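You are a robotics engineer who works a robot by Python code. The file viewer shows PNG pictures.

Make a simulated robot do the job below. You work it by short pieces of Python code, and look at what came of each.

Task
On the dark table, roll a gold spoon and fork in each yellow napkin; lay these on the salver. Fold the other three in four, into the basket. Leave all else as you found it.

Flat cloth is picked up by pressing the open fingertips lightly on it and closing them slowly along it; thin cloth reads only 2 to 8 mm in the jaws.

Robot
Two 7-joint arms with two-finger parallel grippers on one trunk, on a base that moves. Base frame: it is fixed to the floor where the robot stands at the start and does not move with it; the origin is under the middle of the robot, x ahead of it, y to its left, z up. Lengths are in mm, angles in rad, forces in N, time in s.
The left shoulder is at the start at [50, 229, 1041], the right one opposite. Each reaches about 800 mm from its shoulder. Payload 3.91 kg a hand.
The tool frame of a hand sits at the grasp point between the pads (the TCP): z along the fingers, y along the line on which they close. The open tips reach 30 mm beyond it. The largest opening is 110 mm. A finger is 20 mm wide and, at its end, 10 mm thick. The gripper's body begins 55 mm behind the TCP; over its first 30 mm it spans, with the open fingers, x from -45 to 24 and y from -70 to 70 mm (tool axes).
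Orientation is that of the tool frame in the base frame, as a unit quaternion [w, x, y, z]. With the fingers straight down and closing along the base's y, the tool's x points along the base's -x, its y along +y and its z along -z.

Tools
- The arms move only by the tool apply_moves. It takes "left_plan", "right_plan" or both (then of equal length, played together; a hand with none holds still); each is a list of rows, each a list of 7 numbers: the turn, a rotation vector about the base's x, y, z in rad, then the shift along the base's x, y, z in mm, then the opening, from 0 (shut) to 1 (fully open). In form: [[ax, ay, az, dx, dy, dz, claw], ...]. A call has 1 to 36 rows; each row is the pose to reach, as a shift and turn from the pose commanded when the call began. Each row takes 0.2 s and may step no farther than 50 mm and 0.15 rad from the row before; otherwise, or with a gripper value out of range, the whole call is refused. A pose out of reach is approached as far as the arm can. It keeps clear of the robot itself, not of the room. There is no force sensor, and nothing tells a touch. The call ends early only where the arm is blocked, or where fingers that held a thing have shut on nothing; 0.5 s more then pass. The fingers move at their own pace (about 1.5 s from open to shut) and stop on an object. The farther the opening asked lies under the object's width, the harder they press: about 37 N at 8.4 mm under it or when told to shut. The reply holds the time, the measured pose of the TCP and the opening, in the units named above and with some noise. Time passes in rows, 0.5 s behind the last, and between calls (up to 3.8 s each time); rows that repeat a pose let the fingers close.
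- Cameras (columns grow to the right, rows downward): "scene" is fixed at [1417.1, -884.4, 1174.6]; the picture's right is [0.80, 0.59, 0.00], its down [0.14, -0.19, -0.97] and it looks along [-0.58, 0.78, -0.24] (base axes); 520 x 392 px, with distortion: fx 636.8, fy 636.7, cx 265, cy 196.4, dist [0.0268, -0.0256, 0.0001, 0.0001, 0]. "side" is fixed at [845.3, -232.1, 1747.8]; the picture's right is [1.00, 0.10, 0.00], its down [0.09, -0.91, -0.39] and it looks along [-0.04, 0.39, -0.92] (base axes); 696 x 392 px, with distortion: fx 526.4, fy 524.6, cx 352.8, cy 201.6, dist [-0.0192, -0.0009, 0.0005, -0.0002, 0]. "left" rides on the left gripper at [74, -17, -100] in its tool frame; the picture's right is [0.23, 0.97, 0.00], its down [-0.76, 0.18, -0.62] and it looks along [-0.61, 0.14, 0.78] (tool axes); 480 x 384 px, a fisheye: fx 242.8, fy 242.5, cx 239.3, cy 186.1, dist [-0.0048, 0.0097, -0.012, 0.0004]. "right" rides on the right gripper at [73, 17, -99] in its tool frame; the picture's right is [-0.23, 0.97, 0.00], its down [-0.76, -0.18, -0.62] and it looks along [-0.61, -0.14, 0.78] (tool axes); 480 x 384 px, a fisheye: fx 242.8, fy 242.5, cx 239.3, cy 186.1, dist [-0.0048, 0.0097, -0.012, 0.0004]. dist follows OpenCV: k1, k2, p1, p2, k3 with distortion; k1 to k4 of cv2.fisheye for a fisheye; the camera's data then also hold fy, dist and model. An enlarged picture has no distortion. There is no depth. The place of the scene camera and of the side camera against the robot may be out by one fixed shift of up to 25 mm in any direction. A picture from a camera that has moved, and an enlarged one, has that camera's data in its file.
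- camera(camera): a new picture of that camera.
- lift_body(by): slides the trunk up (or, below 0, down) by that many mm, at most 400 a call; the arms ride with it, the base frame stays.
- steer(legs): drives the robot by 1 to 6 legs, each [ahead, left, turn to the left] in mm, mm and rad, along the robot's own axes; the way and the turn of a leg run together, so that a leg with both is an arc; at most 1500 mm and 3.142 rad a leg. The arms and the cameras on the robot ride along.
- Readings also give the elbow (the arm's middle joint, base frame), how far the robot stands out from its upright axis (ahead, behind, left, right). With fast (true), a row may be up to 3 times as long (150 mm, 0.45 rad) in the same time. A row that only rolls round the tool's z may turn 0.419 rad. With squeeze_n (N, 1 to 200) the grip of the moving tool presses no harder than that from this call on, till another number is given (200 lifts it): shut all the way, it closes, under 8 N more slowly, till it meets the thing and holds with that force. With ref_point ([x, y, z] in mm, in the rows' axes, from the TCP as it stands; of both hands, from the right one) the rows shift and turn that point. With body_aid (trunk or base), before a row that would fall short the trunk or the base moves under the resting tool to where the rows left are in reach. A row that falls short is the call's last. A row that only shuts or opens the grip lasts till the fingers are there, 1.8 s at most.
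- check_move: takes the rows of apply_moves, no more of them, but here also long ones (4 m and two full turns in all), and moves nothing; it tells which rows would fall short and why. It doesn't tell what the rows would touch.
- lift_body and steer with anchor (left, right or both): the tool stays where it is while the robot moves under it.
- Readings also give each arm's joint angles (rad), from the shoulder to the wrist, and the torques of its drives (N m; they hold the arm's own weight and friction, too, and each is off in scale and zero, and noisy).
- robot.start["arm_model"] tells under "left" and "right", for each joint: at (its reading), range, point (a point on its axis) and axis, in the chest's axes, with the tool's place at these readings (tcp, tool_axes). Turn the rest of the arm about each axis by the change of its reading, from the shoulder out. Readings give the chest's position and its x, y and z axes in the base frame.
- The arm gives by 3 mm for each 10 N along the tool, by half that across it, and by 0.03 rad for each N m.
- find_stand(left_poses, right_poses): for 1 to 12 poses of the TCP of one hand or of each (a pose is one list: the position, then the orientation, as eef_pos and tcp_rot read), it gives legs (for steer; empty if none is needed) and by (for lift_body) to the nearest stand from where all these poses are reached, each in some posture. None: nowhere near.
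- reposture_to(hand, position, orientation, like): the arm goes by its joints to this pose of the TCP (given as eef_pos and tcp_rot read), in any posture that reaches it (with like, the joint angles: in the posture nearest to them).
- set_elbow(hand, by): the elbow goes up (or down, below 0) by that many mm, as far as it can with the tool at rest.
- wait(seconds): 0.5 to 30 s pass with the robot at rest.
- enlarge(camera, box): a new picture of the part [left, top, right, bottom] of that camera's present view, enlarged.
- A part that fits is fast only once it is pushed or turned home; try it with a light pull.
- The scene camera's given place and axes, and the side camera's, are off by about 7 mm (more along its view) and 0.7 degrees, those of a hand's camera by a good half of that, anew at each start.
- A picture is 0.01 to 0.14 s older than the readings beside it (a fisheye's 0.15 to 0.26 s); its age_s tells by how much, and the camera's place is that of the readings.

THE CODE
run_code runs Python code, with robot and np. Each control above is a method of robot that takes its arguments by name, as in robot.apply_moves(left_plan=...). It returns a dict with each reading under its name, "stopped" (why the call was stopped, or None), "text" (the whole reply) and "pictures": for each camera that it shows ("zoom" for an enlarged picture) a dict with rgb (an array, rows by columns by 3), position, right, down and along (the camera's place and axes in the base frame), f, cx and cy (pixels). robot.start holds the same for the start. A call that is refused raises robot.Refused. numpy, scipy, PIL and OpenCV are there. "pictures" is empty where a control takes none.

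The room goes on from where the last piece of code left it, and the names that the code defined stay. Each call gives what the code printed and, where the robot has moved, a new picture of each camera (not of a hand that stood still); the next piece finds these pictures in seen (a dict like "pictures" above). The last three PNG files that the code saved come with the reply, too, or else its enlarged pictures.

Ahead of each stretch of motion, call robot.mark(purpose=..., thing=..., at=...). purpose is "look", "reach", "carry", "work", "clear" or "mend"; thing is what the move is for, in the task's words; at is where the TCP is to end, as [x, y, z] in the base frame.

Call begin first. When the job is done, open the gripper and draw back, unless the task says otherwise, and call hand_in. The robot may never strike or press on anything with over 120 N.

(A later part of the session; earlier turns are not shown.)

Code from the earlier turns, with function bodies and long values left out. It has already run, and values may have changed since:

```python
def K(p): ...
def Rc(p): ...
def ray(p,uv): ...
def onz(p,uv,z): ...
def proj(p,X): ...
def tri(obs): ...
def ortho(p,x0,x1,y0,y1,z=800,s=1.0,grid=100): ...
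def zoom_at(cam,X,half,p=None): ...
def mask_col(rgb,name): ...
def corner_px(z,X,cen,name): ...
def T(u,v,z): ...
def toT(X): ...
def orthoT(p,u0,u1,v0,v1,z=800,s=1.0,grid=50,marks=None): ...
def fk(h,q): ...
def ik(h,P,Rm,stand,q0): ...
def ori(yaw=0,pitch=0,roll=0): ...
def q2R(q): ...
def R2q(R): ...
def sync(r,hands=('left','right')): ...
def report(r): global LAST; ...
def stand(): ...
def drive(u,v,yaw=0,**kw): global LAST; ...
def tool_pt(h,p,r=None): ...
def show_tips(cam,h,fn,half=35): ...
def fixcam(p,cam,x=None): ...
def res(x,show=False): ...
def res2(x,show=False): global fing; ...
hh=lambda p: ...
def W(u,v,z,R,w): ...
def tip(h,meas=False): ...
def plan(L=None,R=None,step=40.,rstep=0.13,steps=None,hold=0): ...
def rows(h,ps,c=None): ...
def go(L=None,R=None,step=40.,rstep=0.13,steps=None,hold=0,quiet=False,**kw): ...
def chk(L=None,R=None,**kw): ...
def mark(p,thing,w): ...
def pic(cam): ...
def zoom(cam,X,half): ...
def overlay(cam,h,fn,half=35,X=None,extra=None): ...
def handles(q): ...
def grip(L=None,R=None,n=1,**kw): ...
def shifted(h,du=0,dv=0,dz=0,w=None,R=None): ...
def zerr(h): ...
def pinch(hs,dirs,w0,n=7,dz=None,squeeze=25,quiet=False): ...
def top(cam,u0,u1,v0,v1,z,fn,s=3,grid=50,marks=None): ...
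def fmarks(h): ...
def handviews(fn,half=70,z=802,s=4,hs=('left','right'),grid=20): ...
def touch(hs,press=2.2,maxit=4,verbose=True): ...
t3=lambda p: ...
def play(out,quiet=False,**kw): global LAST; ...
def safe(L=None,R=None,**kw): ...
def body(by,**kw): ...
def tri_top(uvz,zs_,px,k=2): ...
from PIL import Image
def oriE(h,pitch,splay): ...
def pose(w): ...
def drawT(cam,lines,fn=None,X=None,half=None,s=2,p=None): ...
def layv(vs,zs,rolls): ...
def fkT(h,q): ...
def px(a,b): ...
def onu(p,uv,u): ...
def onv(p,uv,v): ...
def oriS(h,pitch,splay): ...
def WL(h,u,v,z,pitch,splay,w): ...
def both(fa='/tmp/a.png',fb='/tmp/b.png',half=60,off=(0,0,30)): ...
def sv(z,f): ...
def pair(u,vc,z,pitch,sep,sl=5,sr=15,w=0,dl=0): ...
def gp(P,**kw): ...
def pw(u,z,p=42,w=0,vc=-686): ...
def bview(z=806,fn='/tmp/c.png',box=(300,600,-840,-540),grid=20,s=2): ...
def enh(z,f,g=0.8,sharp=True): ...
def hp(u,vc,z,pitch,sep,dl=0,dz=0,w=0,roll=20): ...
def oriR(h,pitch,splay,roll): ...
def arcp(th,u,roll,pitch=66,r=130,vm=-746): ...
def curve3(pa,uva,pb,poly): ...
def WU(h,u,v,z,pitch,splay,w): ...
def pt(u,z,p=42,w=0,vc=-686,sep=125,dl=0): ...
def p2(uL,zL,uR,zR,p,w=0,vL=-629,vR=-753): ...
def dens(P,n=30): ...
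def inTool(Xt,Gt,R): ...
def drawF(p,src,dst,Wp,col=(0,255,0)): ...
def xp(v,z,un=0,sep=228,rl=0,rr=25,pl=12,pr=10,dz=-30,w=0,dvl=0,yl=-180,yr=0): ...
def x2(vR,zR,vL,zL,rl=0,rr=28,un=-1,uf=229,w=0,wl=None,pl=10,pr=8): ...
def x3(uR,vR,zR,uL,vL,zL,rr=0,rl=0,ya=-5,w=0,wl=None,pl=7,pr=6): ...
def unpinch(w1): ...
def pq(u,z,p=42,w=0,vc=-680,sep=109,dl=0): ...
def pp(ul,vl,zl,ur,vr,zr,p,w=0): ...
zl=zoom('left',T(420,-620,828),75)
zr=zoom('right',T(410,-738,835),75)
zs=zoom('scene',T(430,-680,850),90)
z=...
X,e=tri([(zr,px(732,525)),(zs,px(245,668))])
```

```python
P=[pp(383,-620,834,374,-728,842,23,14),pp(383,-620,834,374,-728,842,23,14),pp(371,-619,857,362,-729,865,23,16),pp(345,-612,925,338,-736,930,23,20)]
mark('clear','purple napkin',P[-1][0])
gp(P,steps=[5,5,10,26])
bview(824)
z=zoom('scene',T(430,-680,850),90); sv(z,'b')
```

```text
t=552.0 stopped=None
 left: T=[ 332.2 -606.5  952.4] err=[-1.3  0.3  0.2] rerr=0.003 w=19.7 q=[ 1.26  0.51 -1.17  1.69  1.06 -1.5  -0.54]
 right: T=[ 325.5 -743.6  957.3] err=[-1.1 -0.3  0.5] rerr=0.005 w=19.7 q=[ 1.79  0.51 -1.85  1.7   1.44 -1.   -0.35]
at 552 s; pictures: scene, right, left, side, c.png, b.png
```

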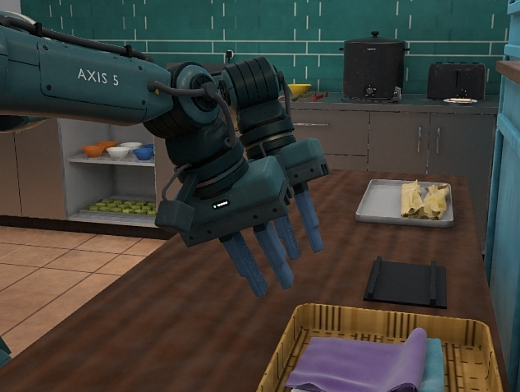

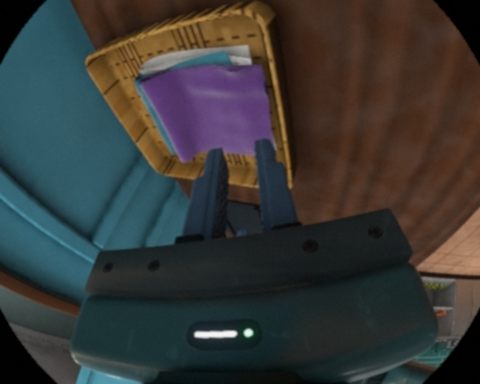

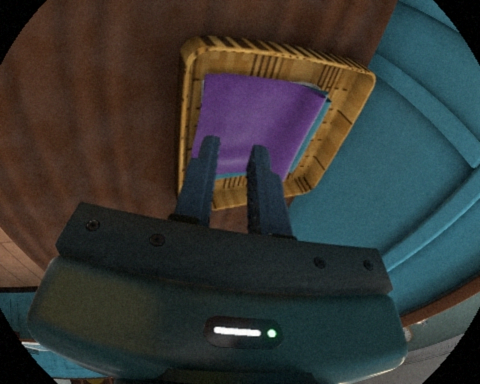

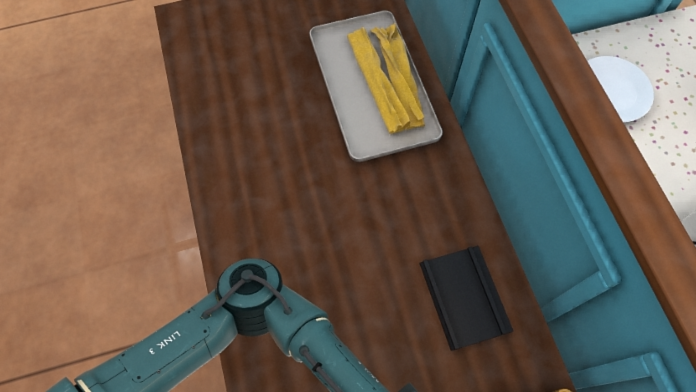

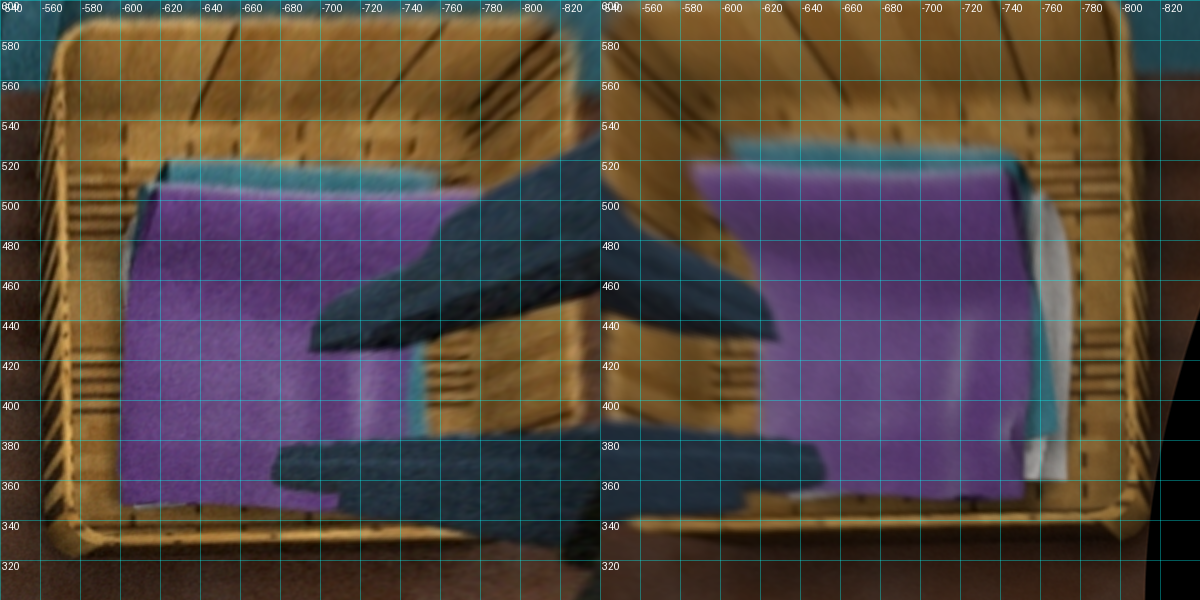

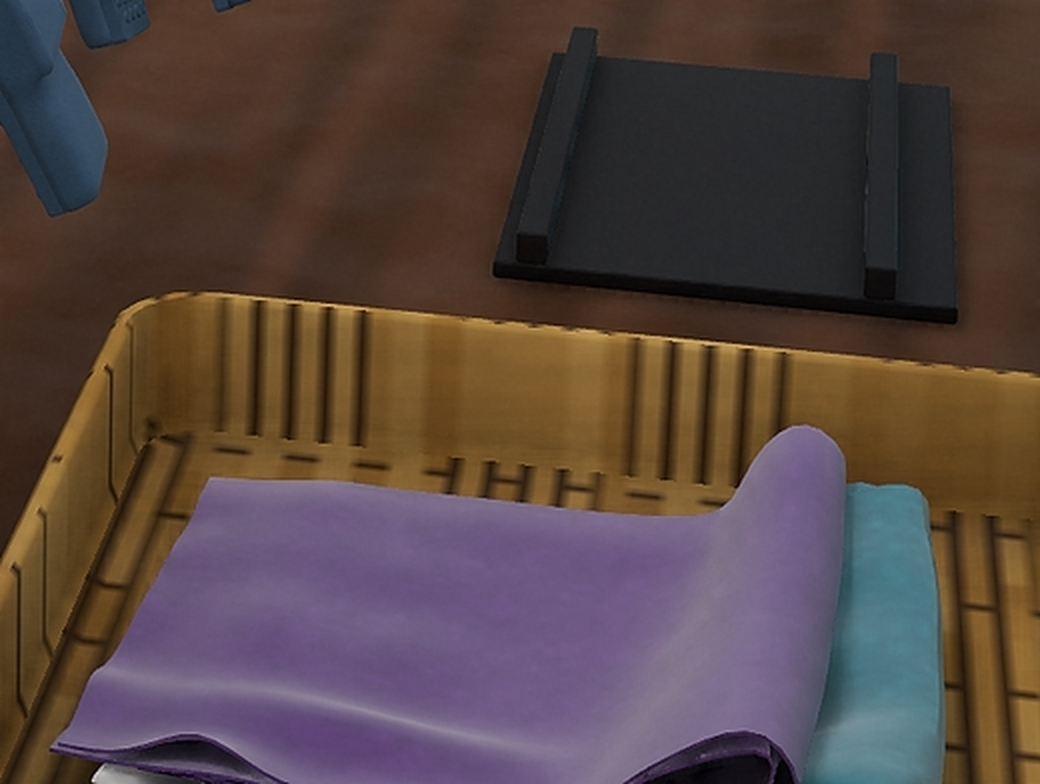

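```python
zl=zoom('left',T(410,-640,828),55); enh(zl,'a')
zr=zoom('right',T(410,-725,832),55); enh(zr,'b')
zs=zoom('scene',T(400,-720,835),45); enh(zs,'c')
```

```text
at 552 s; pictures: a.png, b.png, c.png
```

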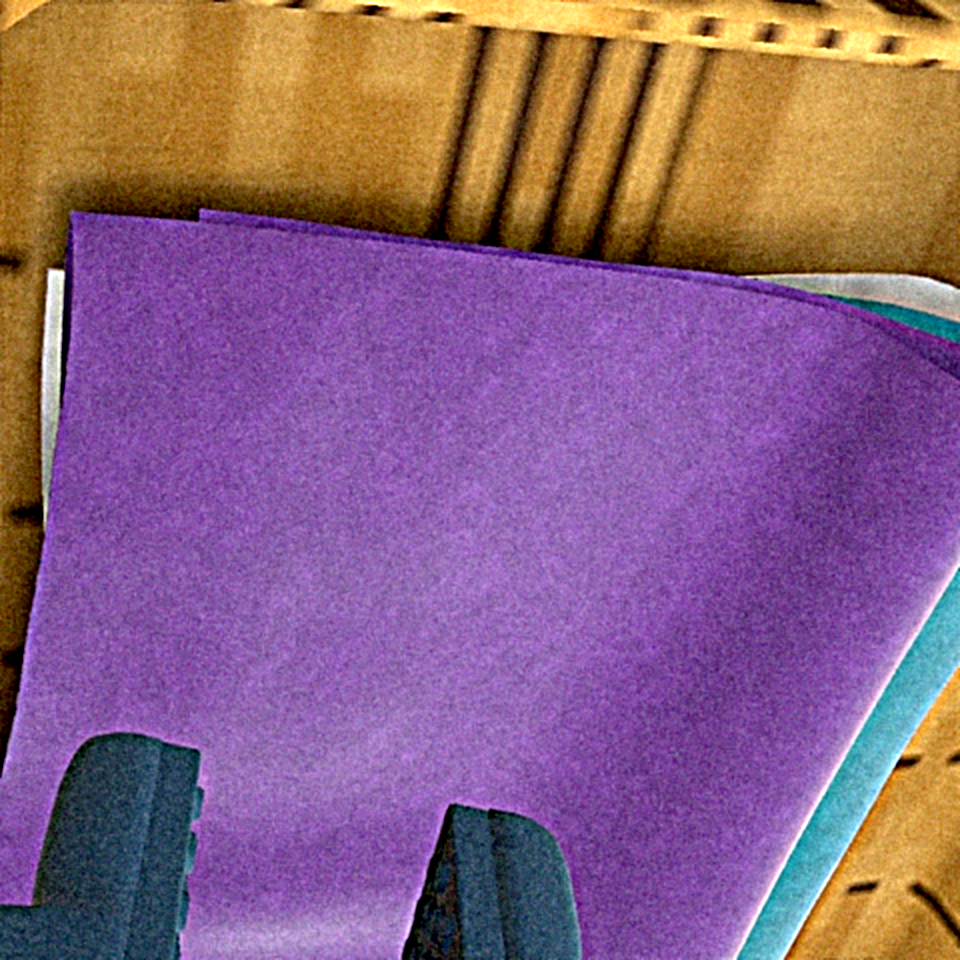

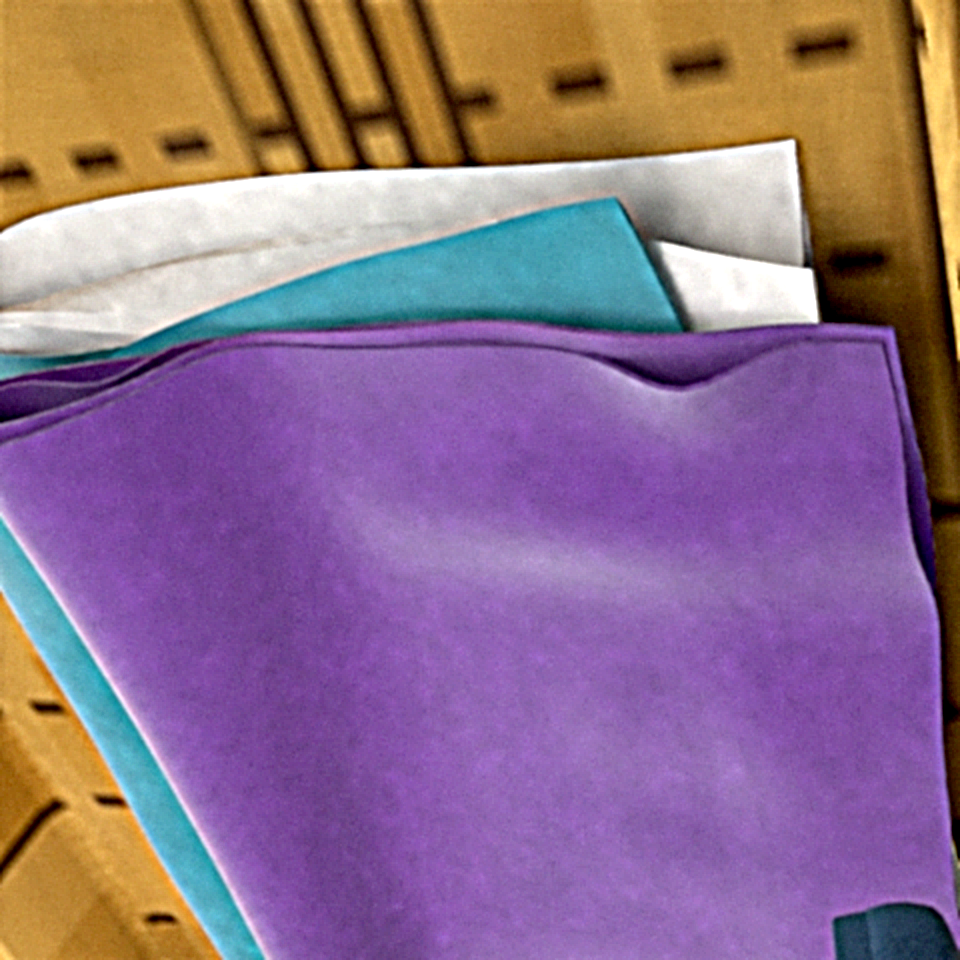

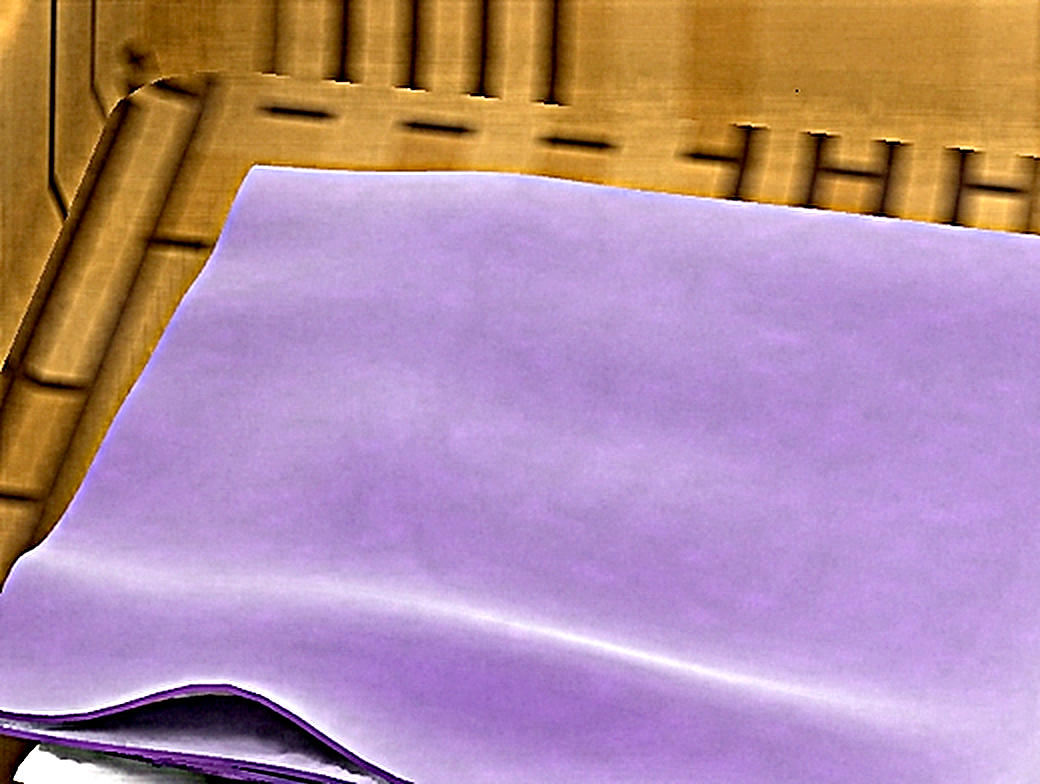

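```python
zs2=zoom('scene',T(430,-680,850),90)
f=lambda X: np.round(toT(X),1)
X,e=tri([(zr,px(890,330)),(zs2,px(52,748))]);print('top corners',f(X),e)
X,e=tri([(zl,px(72,212)),(zs2,px(211,478))]);print('top crease end',f(X),e)
for h in (814,817,820): print('tail crease end',h,f(onz(zl,px(200,210),h)))
zl2=zoom('left',T(480,-620,835),35); enh(zl2,'a')
zr2=zoom('right',T(485,-745,838),35); enh(zr2,'b')
zs3=zoom('scene',T(490,-700,840),45); enh(zs3,'c')
```

```text
top corners [ 349.9 -751.2  823.7] [1.64 1.64]
top crease end [ 352.7 -606.7  810. ] [0.13 0.13]
tail crease end 814 [ 367.8 -603.5  814. ]
tail crease end 817 [ 366.6 -602.2  817. ]
tail crease end 820 [ 365.4 -600.9  820. ]
at 552 s; pictures: a.png, b.png, c.png
```

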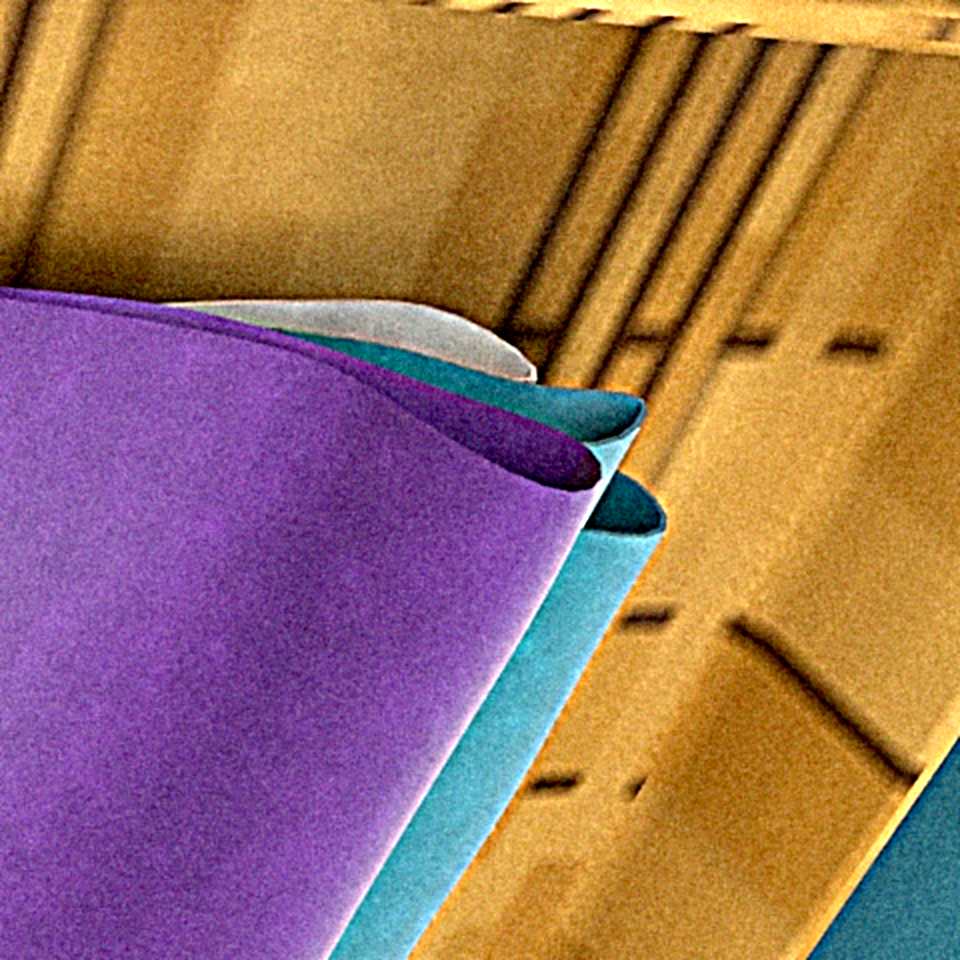

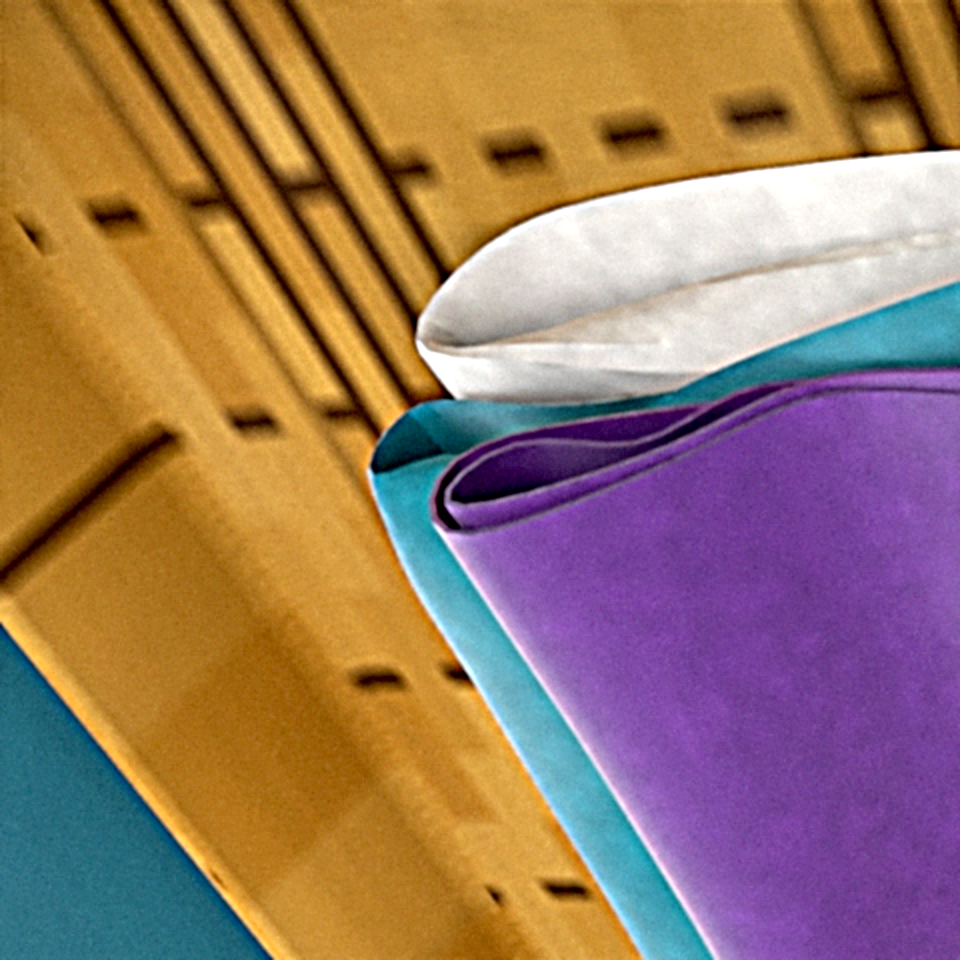

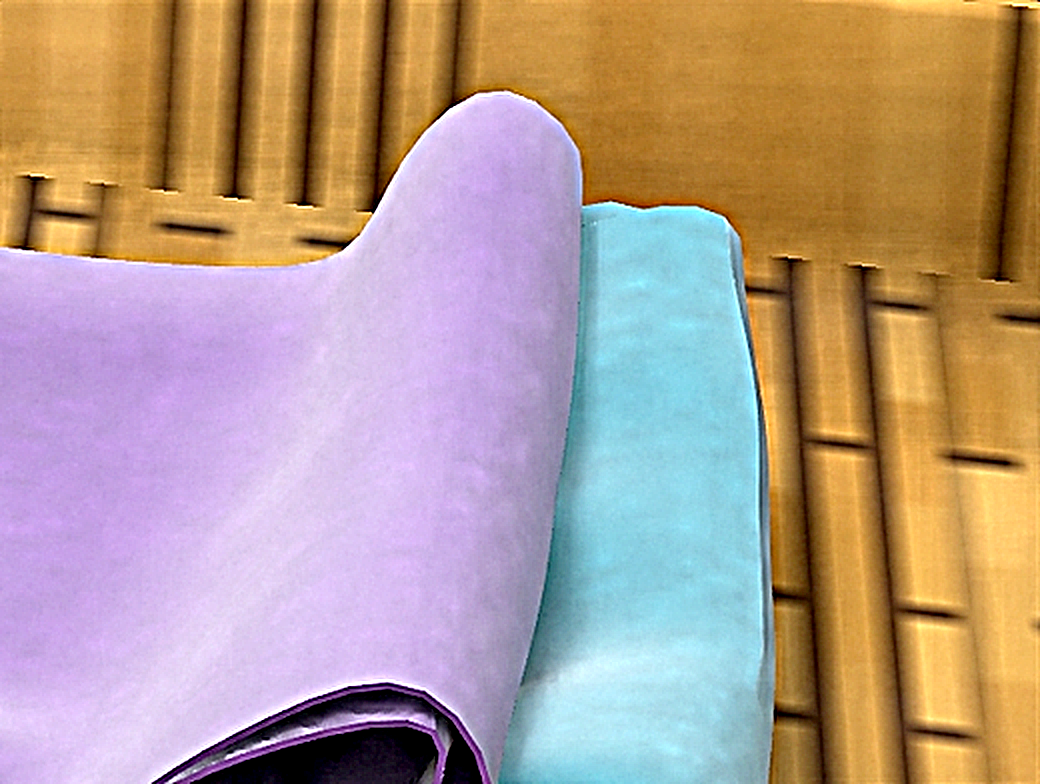

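```python
P=[(W(215,-560,1010,oriS('left',25,10),110),W(205,-790,1010,oriS('right',25,14),110))]
mark('clear','purple napkin',P[-1][0])
gp(P,step=30)
z=robot.enlarge(camera='side',box=[290,0,460,170])['pictures']['zoom']; enh(z,'a',0.9,False)
z=robot.enlarge(camera='scene',box=[350,160,470,240])['pictures']['zoom']; enh(z,'b',0.9,False)
bview(822)
```

```text
t=553.9 stopped=None
 left: T=[ 201.5 -554.3 1037.3] err=[-1.1  0.5  0.5] rerr=0.003 w=110.1 q=[ 1.33  0.77 -0.99  2.25  1.28 -1.74 -0.28]
 right: T=[ 191.9 -797.4 1037. ] err=[-0.8 -0.2  0.6] rerr=0.005 w=109.6 q=[ 2.06  0.84 -1.8   2.27  1.51 -1.16 -0.14]
at 554 s; pictures: scene, right, left, side, a.png, b.png, c.png
```

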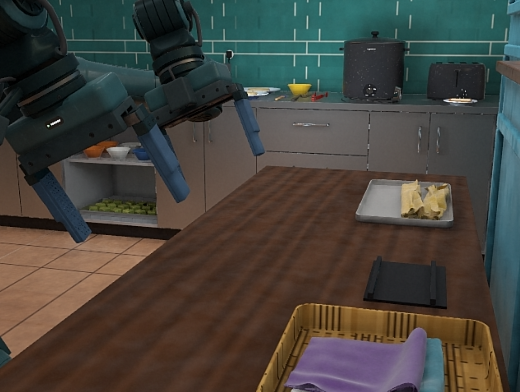

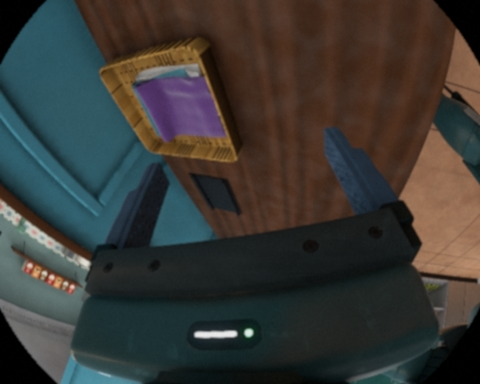

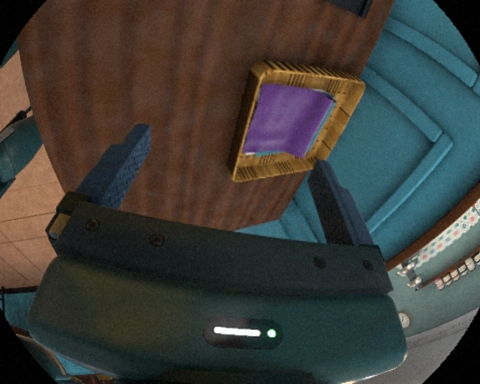

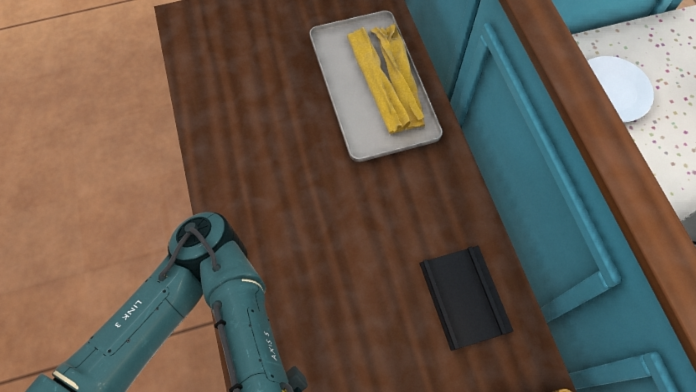

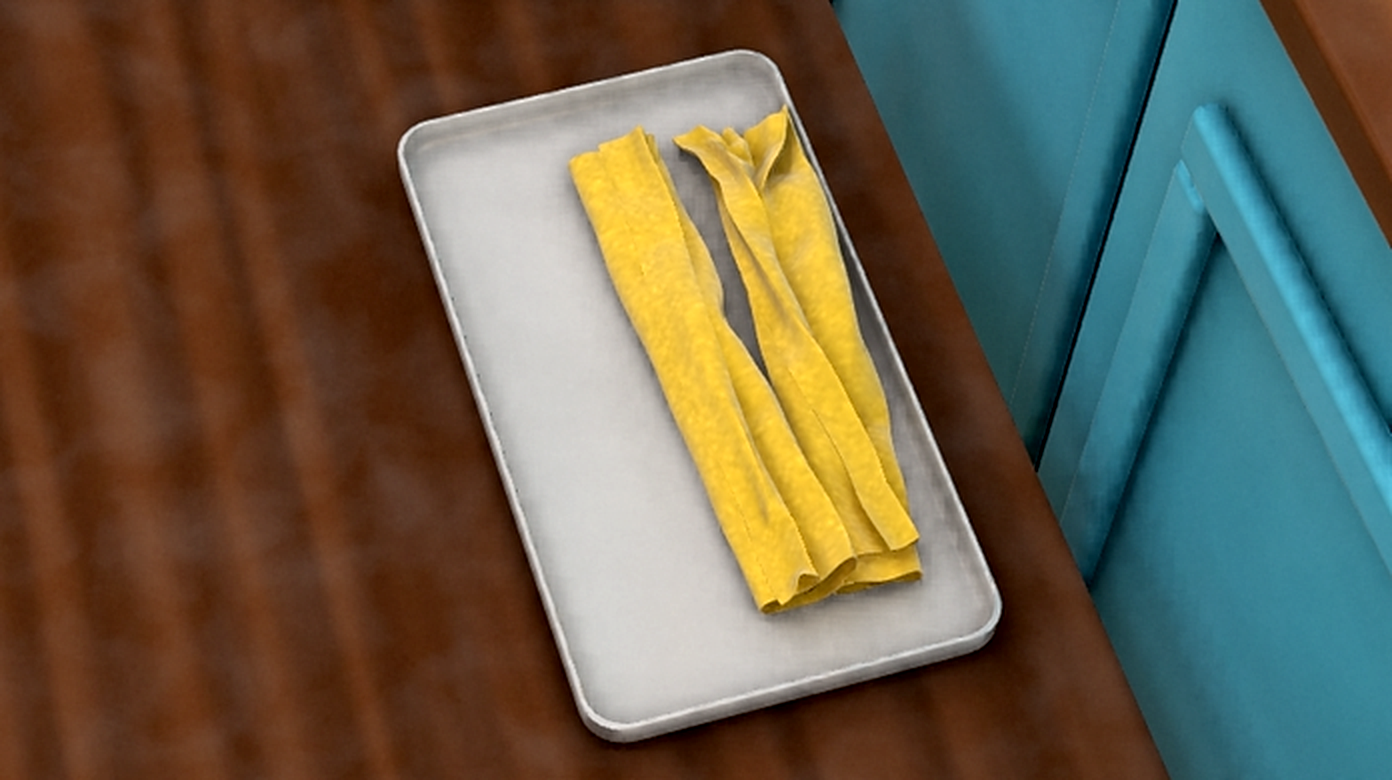

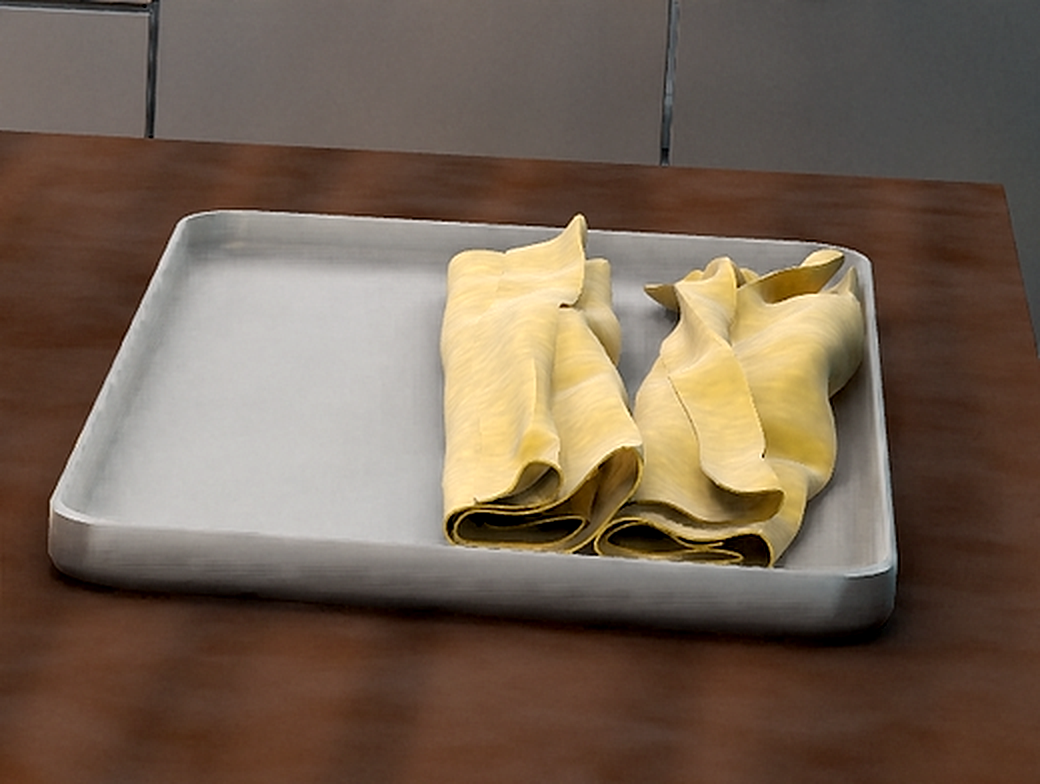

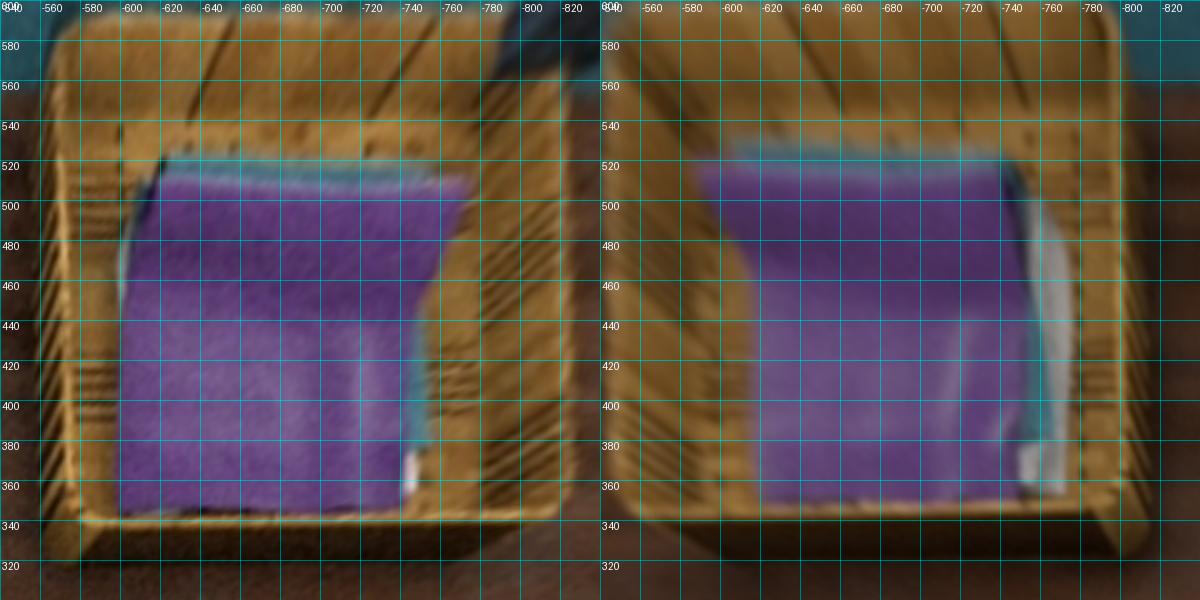

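```python
s0=robot.start['pictures']
a=np.hstack([s0['side']['rgb'],robot.camera(camera='side')['pictures']['side']['rgb']])
b=np.hstack([s0['scene']['rgb'],robot.camera(camera='scene')['pictures']['scene']['rgb']])
Image.fromarray(a).save('/tmp/a.png'); Image.fromarray(b).resize((1560,588),Image.LANCZOS).save('/tmp/b.png')
```

```text
at 554 s; pictures: a.png, b.png
```

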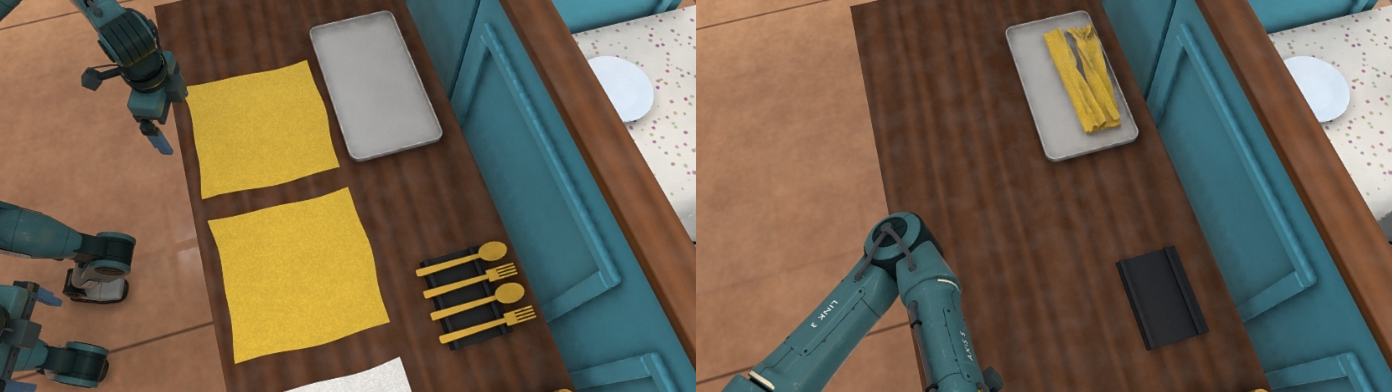

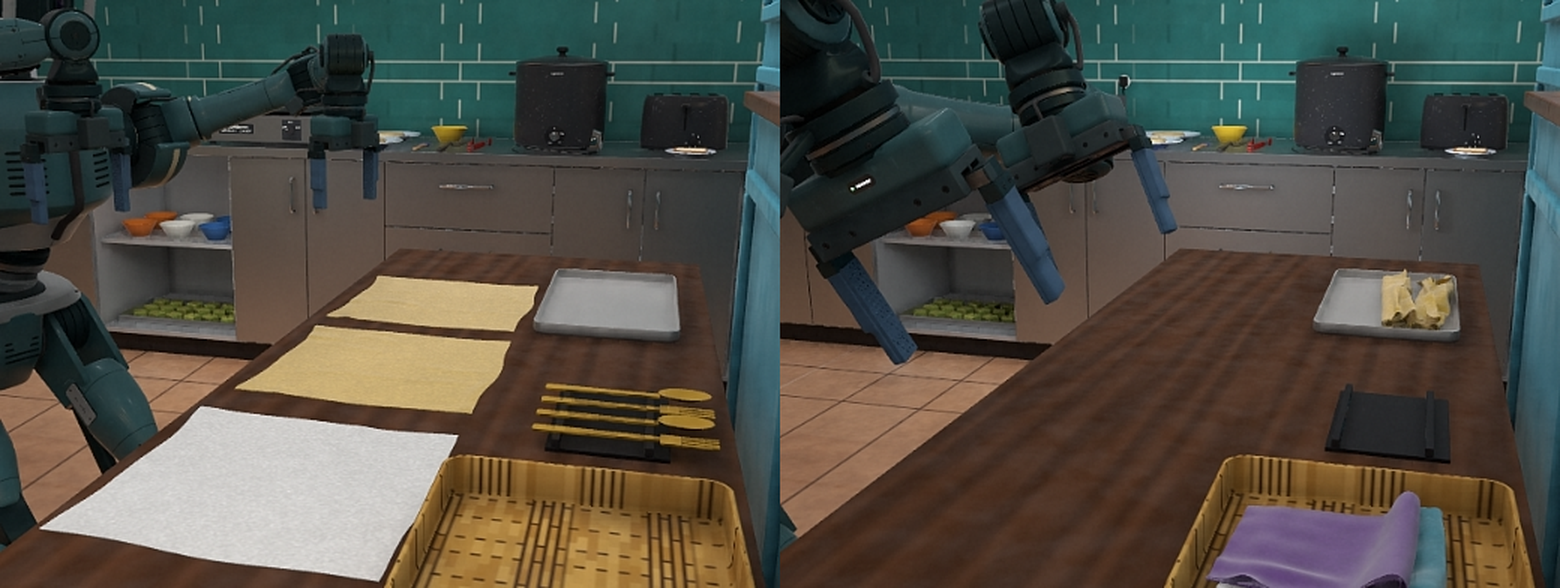

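Request:
hand_in()

```text
Handed in.
```

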